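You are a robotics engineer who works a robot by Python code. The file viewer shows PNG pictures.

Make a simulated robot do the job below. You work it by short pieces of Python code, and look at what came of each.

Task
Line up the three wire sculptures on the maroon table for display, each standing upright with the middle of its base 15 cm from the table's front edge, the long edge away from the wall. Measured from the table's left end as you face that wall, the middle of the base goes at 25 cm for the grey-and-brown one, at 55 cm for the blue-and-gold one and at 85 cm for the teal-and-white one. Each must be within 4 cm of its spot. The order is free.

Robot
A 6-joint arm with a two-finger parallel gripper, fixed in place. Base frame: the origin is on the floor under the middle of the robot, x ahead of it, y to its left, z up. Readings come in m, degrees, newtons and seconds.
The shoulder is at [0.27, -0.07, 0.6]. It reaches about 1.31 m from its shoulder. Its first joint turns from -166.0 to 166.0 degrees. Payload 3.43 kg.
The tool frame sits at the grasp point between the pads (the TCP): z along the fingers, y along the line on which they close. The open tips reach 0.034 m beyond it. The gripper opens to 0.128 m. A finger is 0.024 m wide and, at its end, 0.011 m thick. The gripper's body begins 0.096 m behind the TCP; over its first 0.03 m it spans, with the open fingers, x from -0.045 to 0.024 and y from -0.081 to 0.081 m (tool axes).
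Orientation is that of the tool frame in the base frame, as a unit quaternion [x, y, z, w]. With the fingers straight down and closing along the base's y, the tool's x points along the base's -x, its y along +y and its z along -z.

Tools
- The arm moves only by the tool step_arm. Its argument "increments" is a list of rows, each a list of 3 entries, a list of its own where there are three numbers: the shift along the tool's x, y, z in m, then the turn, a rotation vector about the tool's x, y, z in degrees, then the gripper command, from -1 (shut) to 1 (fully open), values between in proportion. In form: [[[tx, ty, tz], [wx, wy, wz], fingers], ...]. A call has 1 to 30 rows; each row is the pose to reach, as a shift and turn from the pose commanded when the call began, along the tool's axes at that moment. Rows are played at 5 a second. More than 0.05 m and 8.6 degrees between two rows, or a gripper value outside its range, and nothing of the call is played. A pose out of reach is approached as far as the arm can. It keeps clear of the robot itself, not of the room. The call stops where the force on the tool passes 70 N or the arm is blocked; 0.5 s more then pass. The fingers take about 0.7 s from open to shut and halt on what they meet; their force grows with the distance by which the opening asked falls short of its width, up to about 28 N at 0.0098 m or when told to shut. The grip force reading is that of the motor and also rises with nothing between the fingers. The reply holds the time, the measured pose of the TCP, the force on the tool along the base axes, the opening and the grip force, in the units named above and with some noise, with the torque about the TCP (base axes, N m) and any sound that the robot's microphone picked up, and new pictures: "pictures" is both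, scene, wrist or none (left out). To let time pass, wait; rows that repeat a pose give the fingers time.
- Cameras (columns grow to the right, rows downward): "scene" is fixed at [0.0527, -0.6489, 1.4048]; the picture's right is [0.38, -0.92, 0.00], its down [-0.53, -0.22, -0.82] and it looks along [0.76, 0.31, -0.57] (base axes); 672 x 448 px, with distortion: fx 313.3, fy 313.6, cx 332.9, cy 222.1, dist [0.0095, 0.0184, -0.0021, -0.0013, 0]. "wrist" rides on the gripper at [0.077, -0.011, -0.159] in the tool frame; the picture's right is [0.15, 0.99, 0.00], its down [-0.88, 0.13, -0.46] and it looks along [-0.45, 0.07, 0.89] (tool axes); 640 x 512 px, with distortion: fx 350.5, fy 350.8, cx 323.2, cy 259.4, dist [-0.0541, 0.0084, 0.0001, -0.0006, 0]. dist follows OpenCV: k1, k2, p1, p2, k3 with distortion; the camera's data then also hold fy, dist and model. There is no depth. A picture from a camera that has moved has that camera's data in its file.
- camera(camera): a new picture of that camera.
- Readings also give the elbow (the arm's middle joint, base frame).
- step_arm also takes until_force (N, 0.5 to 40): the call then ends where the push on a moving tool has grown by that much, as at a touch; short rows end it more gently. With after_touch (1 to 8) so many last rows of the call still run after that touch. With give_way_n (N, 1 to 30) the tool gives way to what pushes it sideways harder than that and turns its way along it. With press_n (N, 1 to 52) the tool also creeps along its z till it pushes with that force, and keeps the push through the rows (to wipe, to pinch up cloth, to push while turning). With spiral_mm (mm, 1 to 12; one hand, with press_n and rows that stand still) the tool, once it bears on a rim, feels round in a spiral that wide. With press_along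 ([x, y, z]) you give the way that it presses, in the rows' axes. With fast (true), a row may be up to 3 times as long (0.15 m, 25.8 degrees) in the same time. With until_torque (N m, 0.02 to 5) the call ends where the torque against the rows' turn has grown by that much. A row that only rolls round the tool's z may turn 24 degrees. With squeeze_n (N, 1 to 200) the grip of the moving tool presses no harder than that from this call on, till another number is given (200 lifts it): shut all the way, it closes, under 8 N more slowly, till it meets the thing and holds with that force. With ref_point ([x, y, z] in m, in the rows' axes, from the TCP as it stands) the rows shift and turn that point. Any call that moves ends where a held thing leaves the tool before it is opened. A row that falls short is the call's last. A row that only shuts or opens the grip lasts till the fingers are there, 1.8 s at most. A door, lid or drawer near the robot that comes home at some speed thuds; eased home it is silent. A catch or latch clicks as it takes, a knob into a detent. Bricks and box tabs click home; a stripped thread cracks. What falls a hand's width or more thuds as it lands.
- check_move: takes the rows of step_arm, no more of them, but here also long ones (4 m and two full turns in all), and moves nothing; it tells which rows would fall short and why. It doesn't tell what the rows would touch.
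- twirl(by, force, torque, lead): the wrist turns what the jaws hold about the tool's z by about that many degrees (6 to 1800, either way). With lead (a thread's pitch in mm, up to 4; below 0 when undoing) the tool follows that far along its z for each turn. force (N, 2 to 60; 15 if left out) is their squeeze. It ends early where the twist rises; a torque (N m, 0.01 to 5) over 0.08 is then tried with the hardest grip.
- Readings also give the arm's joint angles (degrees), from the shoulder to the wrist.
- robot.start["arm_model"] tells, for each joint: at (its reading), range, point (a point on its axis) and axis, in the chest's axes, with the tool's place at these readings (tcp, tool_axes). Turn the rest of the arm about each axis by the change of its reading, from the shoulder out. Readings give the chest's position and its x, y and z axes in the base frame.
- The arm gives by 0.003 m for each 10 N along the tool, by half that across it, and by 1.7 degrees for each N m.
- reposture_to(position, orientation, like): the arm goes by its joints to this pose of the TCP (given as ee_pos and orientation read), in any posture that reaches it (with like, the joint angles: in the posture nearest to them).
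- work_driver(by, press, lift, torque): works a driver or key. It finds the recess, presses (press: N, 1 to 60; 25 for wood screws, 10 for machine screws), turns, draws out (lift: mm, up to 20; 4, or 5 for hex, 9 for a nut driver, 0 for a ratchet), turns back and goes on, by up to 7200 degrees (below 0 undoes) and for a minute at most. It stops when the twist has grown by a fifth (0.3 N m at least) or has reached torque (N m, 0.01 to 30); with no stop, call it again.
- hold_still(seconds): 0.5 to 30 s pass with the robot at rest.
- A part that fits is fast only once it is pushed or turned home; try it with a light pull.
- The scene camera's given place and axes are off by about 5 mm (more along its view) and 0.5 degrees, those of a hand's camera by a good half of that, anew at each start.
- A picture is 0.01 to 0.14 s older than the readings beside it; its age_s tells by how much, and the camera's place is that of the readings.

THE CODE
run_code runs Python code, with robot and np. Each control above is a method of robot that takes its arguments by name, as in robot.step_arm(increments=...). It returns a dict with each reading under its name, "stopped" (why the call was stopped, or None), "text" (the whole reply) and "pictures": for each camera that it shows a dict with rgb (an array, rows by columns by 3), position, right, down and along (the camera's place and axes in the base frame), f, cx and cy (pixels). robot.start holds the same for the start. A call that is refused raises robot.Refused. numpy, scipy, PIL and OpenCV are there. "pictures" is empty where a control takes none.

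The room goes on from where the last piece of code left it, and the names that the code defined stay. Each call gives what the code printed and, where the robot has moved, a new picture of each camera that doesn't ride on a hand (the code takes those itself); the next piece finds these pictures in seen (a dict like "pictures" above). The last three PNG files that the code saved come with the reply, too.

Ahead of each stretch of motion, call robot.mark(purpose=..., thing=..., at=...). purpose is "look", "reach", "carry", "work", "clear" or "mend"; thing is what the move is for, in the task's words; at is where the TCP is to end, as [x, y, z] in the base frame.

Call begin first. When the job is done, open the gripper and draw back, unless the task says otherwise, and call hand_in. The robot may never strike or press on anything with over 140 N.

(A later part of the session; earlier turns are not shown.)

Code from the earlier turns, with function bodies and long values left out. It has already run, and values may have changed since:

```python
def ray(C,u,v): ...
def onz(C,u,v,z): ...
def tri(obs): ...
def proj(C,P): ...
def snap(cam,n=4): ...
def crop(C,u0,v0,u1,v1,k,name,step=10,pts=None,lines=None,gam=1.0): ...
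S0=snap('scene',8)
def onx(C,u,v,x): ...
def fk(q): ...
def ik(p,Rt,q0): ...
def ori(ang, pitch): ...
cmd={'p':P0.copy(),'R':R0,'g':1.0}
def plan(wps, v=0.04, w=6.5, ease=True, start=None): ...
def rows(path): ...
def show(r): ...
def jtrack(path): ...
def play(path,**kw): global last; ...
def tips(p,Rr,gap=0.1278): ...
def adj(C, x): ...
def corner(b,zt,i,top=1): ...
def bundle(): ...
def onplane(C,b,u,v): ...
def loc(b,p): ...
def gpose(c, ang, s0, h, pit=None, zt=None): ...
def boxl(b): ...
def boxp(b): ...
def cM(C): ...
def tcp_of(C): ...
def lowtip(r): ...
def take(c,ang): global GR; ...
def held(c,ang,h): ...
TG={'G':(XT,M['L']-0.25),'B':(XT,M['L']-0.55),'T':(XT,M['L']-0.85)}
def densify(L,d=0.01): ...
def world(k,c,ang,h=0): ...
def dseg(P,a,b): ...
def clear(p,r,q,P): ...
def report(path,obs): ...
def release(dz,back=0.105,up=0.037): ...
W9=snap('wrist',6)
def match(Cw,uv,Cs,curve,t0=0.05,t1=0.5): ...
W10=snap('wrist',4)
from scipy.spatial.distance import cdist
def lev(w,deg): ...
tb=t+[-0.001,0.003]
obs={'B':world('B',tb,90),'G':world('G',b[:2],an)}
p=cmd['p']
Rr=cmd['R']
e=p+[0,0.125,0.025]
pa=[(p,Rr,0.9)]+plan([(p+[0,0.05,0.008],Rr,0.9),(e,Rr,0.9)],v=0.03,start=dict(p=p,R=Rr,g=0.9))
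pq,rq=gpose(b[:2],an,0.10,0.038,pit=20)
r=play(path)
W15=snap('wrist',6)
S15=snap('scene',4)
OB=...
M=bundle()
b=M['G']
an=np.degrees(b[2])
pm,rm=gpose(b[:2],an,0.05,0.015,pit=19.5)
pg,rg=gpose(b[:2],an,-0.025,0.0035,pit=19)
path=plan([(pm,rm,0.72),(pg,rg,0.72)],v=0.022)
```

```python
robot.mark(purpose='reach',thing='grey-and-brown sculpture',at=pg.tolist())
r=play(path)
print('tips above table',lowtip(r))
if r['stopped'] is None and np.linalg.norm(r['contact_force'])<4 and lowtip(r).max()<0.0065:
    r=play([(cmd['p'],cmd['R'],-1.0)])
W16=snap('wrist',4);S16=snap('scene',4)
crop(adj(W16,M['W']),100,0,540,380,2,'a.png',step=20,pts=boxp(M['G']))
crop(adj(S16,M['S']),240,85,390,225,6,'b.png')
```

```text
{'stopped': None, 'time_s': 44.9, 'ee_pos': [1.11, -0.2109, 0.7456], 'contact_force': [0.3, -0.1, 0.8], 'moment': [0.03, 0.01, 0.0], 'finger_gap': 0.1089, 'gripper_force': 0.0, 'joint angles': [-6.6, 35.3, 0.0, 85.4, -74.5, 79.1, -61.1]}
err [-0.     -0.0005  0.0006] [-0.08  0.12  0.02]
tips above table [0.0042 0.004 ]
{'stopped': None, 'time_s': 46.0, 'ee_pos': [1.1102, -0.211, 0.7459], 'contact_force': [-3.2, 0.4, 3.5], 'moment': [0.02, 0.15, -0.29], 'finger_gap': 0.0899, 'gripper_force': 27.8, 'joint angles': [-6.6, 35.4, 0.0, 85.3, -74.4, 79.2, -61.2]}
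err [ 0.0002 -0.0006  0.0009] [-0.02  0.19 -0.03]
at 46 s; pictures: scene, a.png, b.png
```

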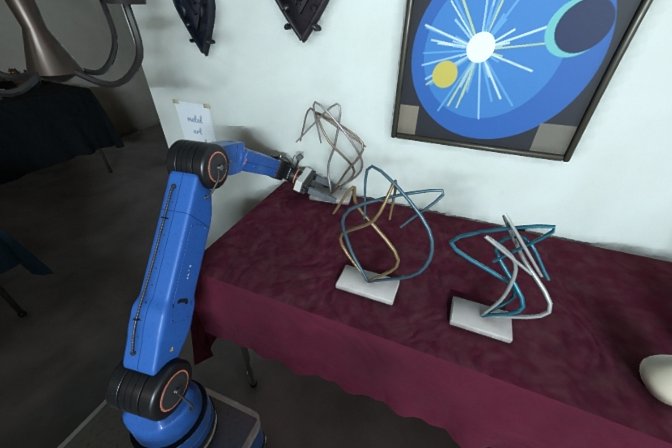

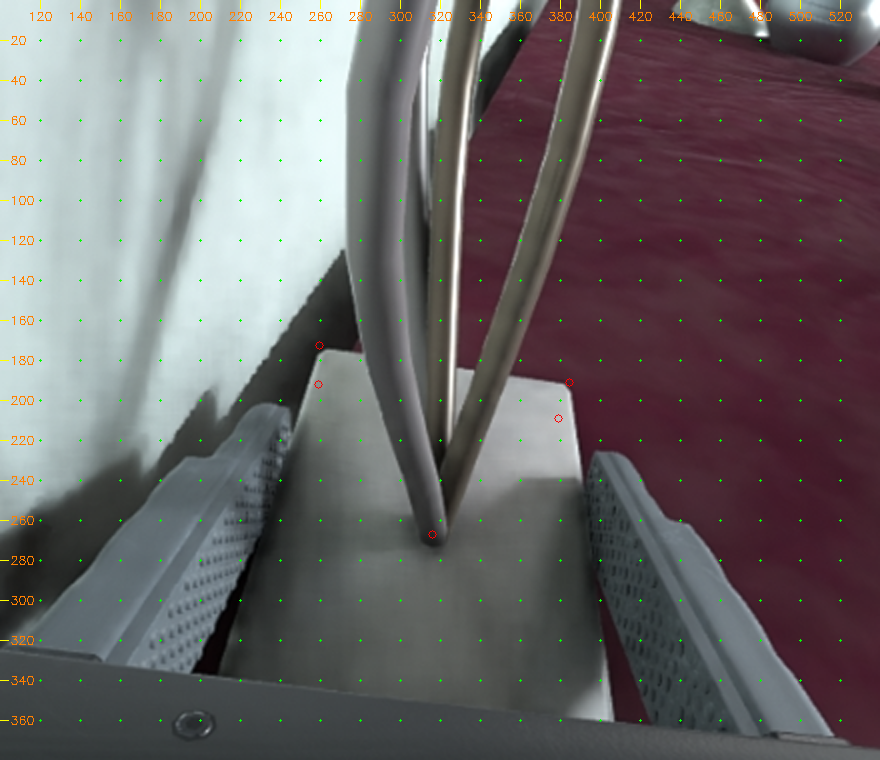

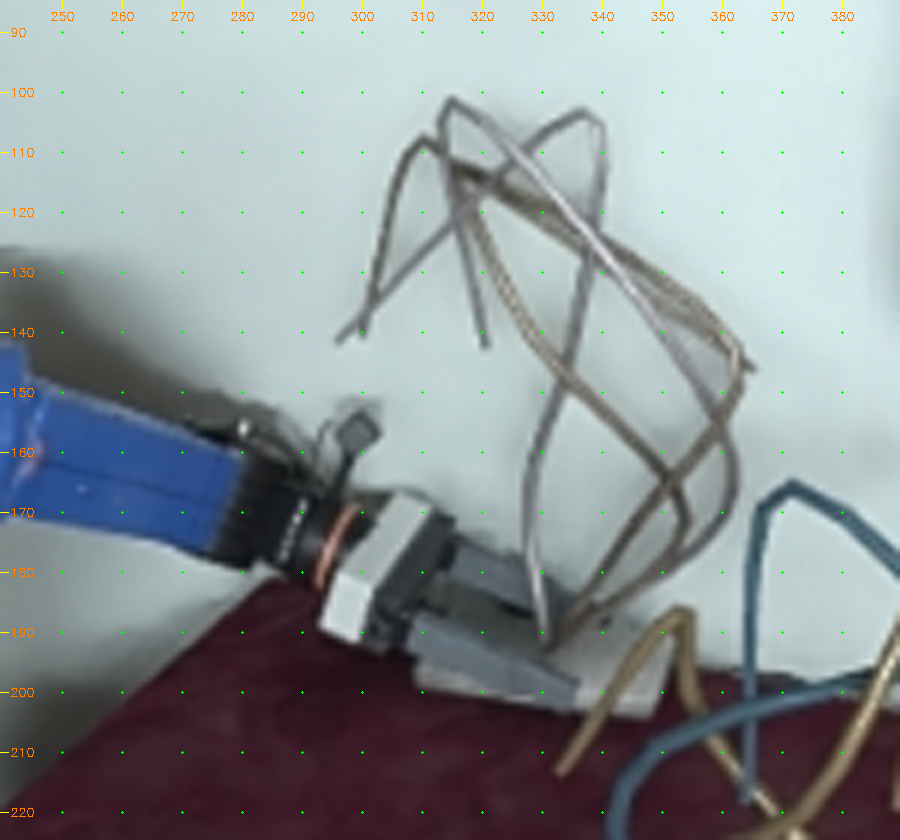

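```python
take(M['G'][:2],an)
t=np.array(TG['G']);c=GR['c'][:2]
robot.mark(purpose='carry',thing='grey-and-brown sculpture',at=held(t,90,0)[0].tolist())
path=plan([held(c+[-0.003,0],an,0.016),held(c+[-0.035,0.002],an-1,0.03),held(t+[0.04,0.005],90.5,0.027)],v=0.02,w=3)
r=play(path)
W17=snap('wrist',4);S17=snap('scene',4)
crop(W17,100,0,540,380,2,'a.png',step=20)
crop(adj(S17,M['S']),180,90,460,330,4,'b.png')
print(cdist(world('G',t,90,0),world('B',tb,90)).min())
```

```text
{'stopped': None, 'time_s': 50.8, 'ee_pos': [0.7281, -0.2029, 0.7737], 'contact_force': [-0.6, 0.2, -8.2], 'moment': [0.04, 0.01, 0.0], 'finger_gap': 0.0899, 'gripper_force': 28.4, 'joint angles': [-13.1, 4.2, 0.0, 130.2, -67.9, 85.5, -44.6]}
err [-0.0009 -0.0024  0.0017] [-0.18  0.31  0.07]
0.0626966868287588
at 51 s; pictures: scene, a.png, b.png
```

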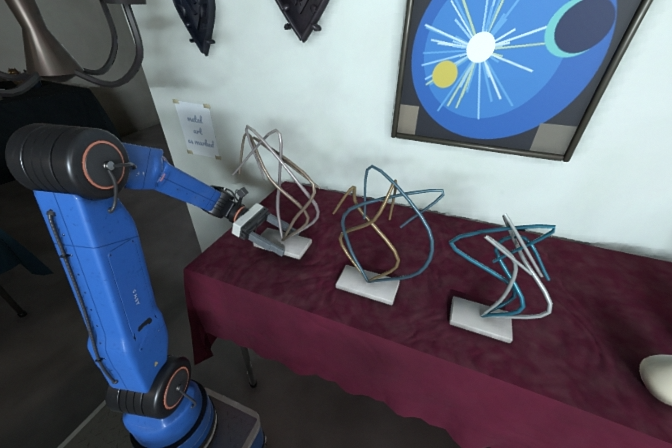

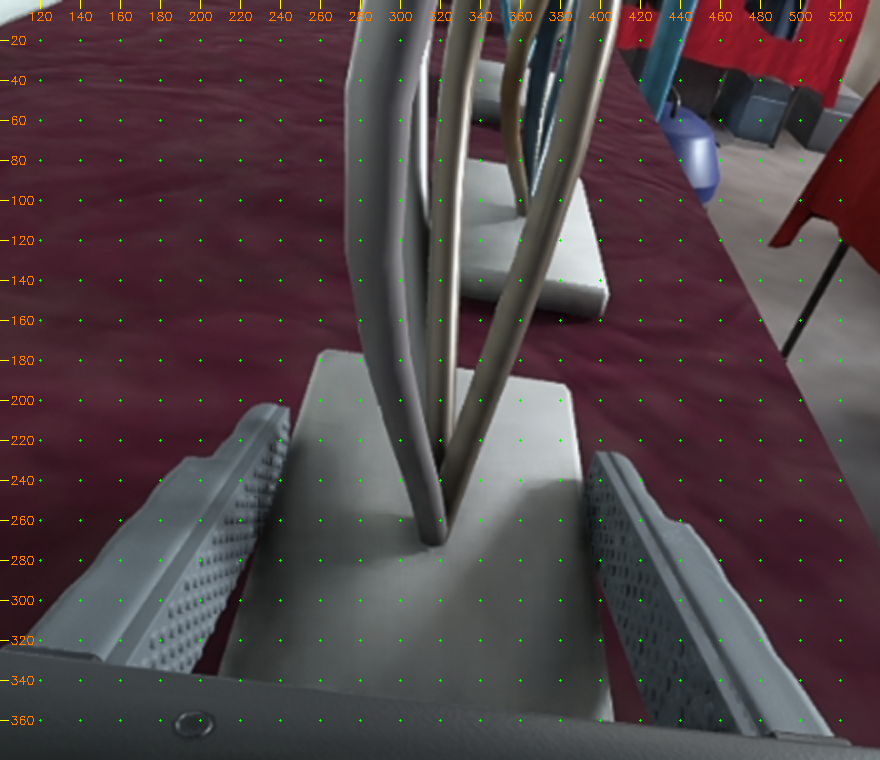

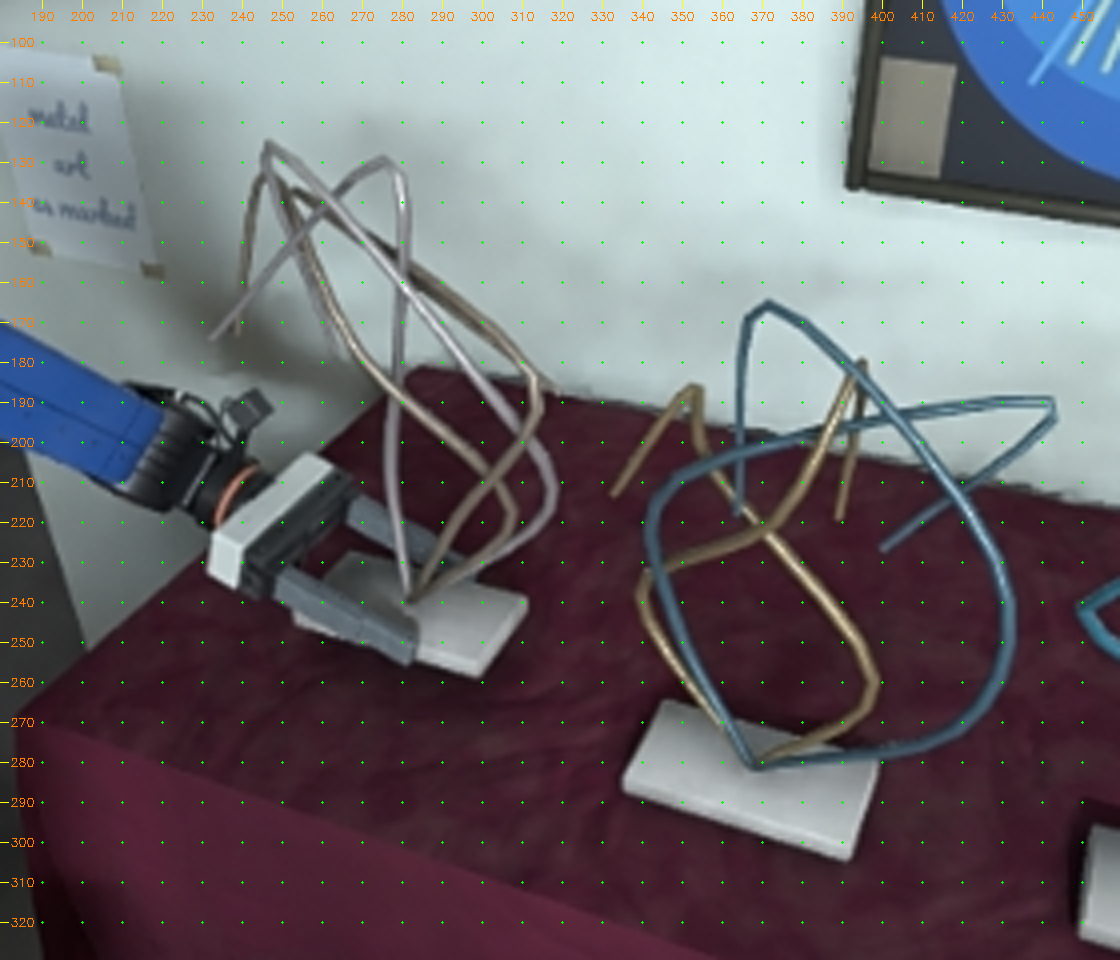

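```python
tg=t+[0,0.002]
r=play(plan([held(tg+[0.003,0],90,0.009),held(tg,90,-0.002)],v=0.011,w=2))
assert r['stopped'] is None and r['contact_force'][2]>-6.5
p=cmd['p'];Rr=cmd['R'];e=np.array([0.68,0.06,0.84])
pa=[(p,Rr,0.9)]+plan([(p+[0,0.06,0.008],Rr,1.0),(p+[0,0.14,0.035],Rr,1.0),(e,ori(92,28),1.0)],v=0.03,start=dict(p=p,R=Rr,g=0.9))
Pg=world('G',tg,90);cl=[clear(a,b_,q,Pg) for (a,b_,g),q in zip(pa,jtrack(pa))];print(cl)
assert min(x[1] for x in cl)>0.03
robot.mark(purpose='clear',thing='grey-and-brown sculpture',at=e.tolist())
r=play(pa)
W18=snap('wrist',4);S18=snap('scene',8)
spots=[[*TG[k],M['zt']+.0168] for k in 'GBT']
crop(adj(W18,M['W']),0,0,640,380,2,'a.png',step=20,pts=spots)
crop(adj(S18,M['S']),170,110,672,420,3,'b.png',step=20,pts=spots)
```

```text
{'stopped': None, 'time_s': 52.7, 'ee_pos': [0.6871, -0.2063, 0.7462], 'contact_force': [0.3, 0.9, -5.0], 'moment': [0.38, -0.06, 0.02], 'finger_gap': 0.0899, 'gripper_force': 28.7, 'joint angles': [-13.7, 3.1, 0.0, 136.1, -67.6, 84.4, -39.8]}
err [-0.0019 -0.0028  0.0032] [-0.24  0.23  0.04]
[('f2', 0.045), ('f2', 0.045), ('f2', 0.045), ('f2', 0.051), ('f2', 0.066), ('f2', 0.086), ('f2', 0.108), ('f1', 0.13), ('f1', 0.152), ('f2', 0.151), ('f2', 0.15), ('f2', 0.151), ('f2', 0.153)]
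{'stopped': None, 'time_s': 56.7, 'ee_pos': [0.6791, 0.0568, 0.8404], 'contact_force': [-0.9, 0.5, 1.0], 'moment': [0.03, 0.01, -0.01], 'finger_gap': 0.1282, 'gripper_force': 0.0, 'joint angles': [-41.1, 4.2, 0.0, 116.1, -45.1, 104.3, -44.0]}
err [-0.0009 -0.0032  0.0004] [-0.17  0.35  0.15]
at 57 s; pictures: scene, a.png, b.png
```

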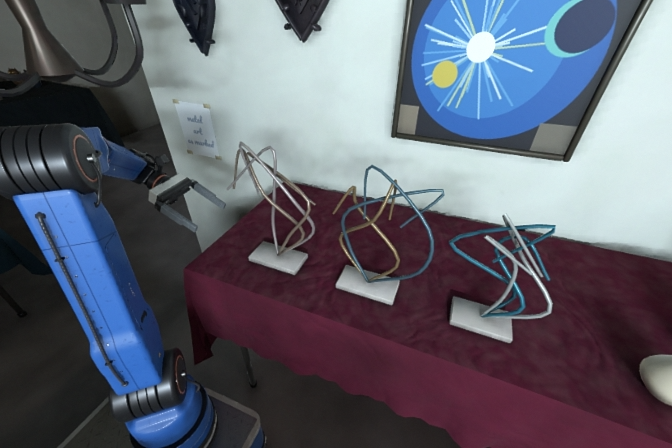

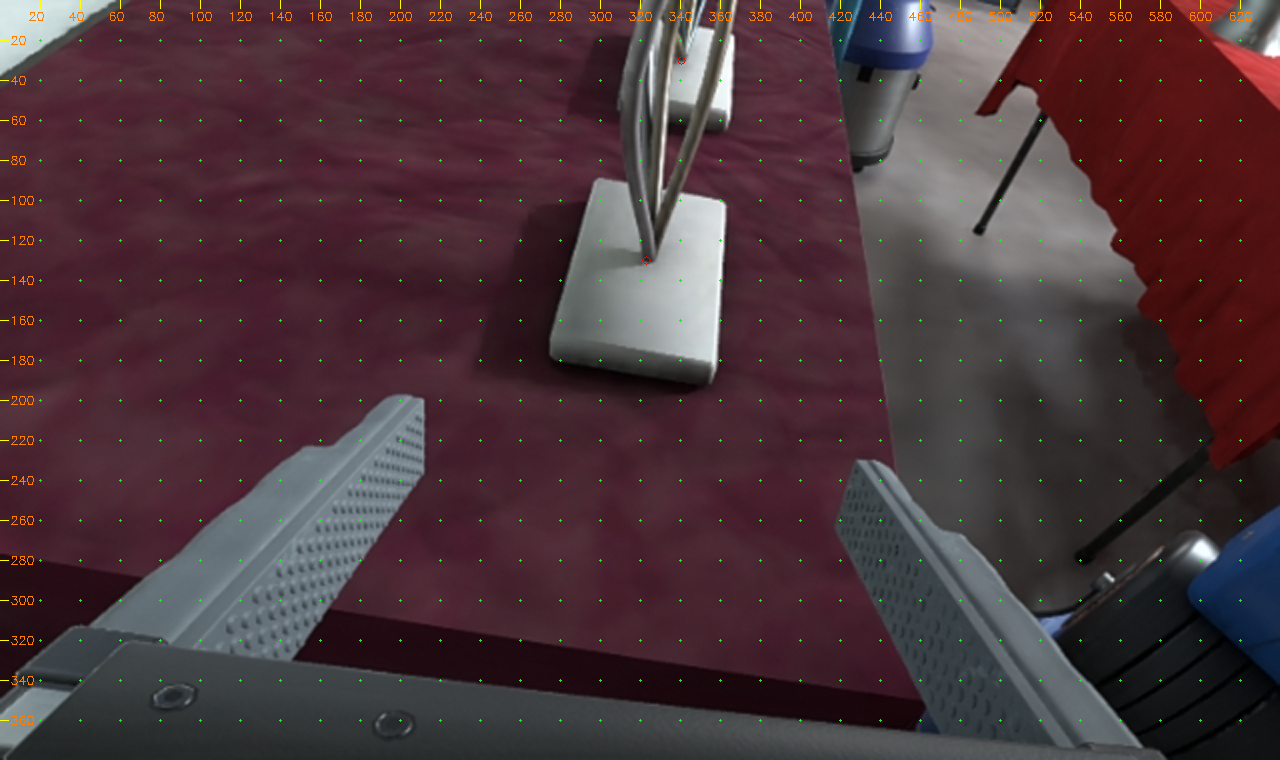

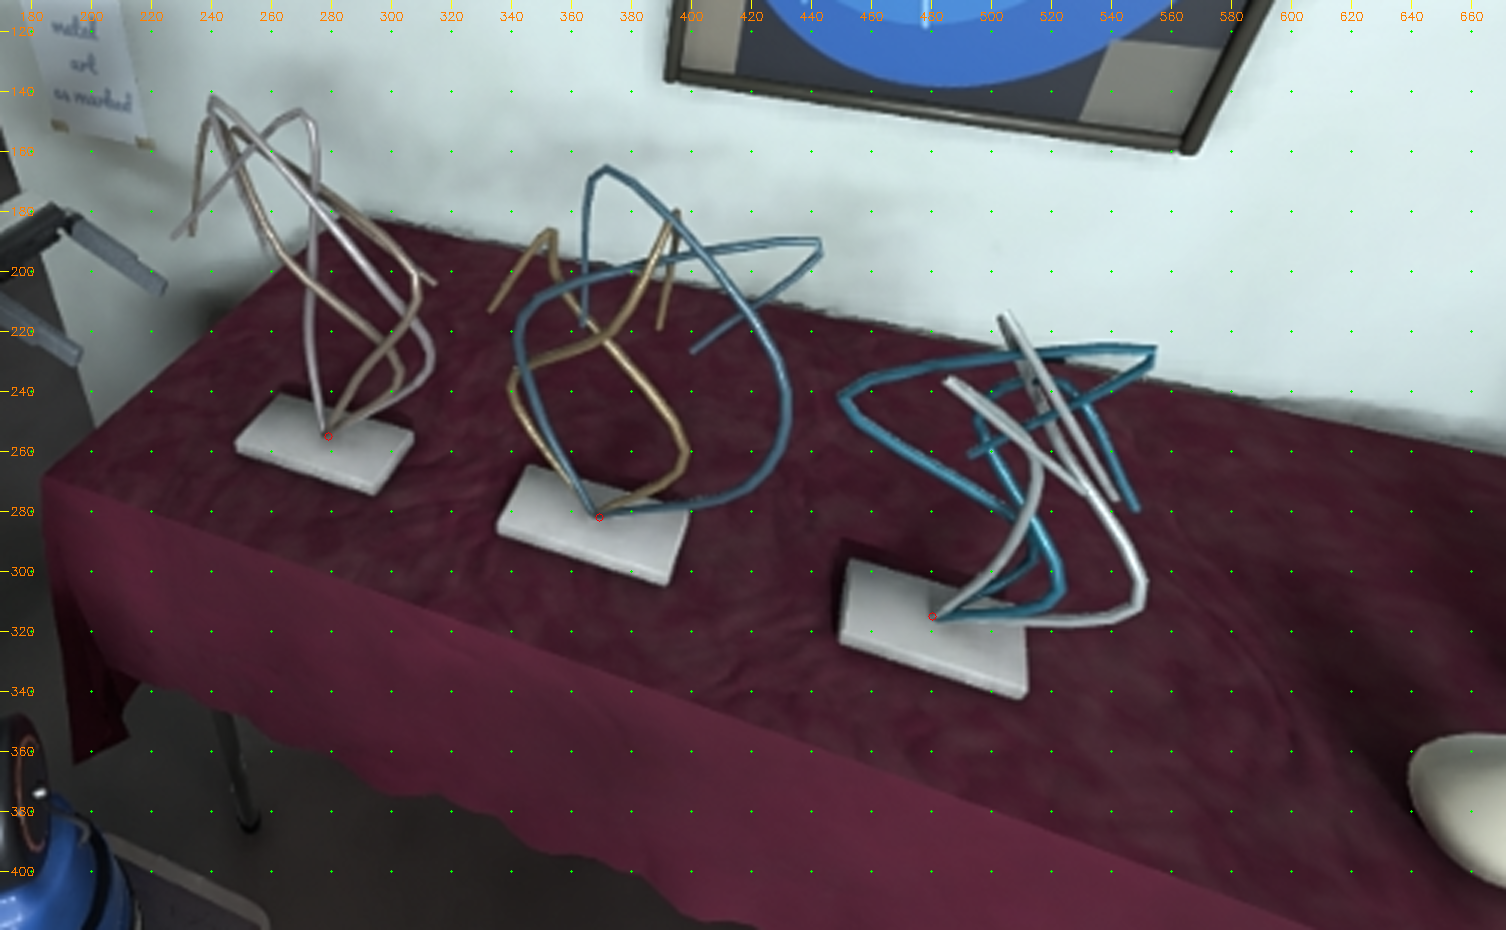

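```python
Sf=adj(S18,M['S']);Wf=adj(W18,M['W']);z=M['zt']
yl=np.mean([onz(Wf,u,v,z)[1] for u,v in [(0,277),(165,304),(458,349)]]);xf=np.mean([onz(Wf,u,v,z)[0] for u,v in [(415,15),(430,115),(447,232)]])
print('edges',xf,yl)
for k,(u,v) in dict(grey=(279,254.5),blue=(368.5,281),teal=(482,315.5)).items():
    p=onz(Sf,u,v,z+.0168);print(k,'from left %.1f cm, from front %.1f cm'%((yl-p[1])*100,(p[0]-xf)*100))
```

```text
edges 0.537611079709208 0.04011980723858845
grey from left 24.8 cm, from front 15.4 cm
blue from left 54.6 cm, from front 15.4 cm
teal from left 85.3 cm, from front 15.1 cm
at 57 s; pictures: none, as the robot has not moved
```

Request:
hand_in()

```text
Handed in.
```

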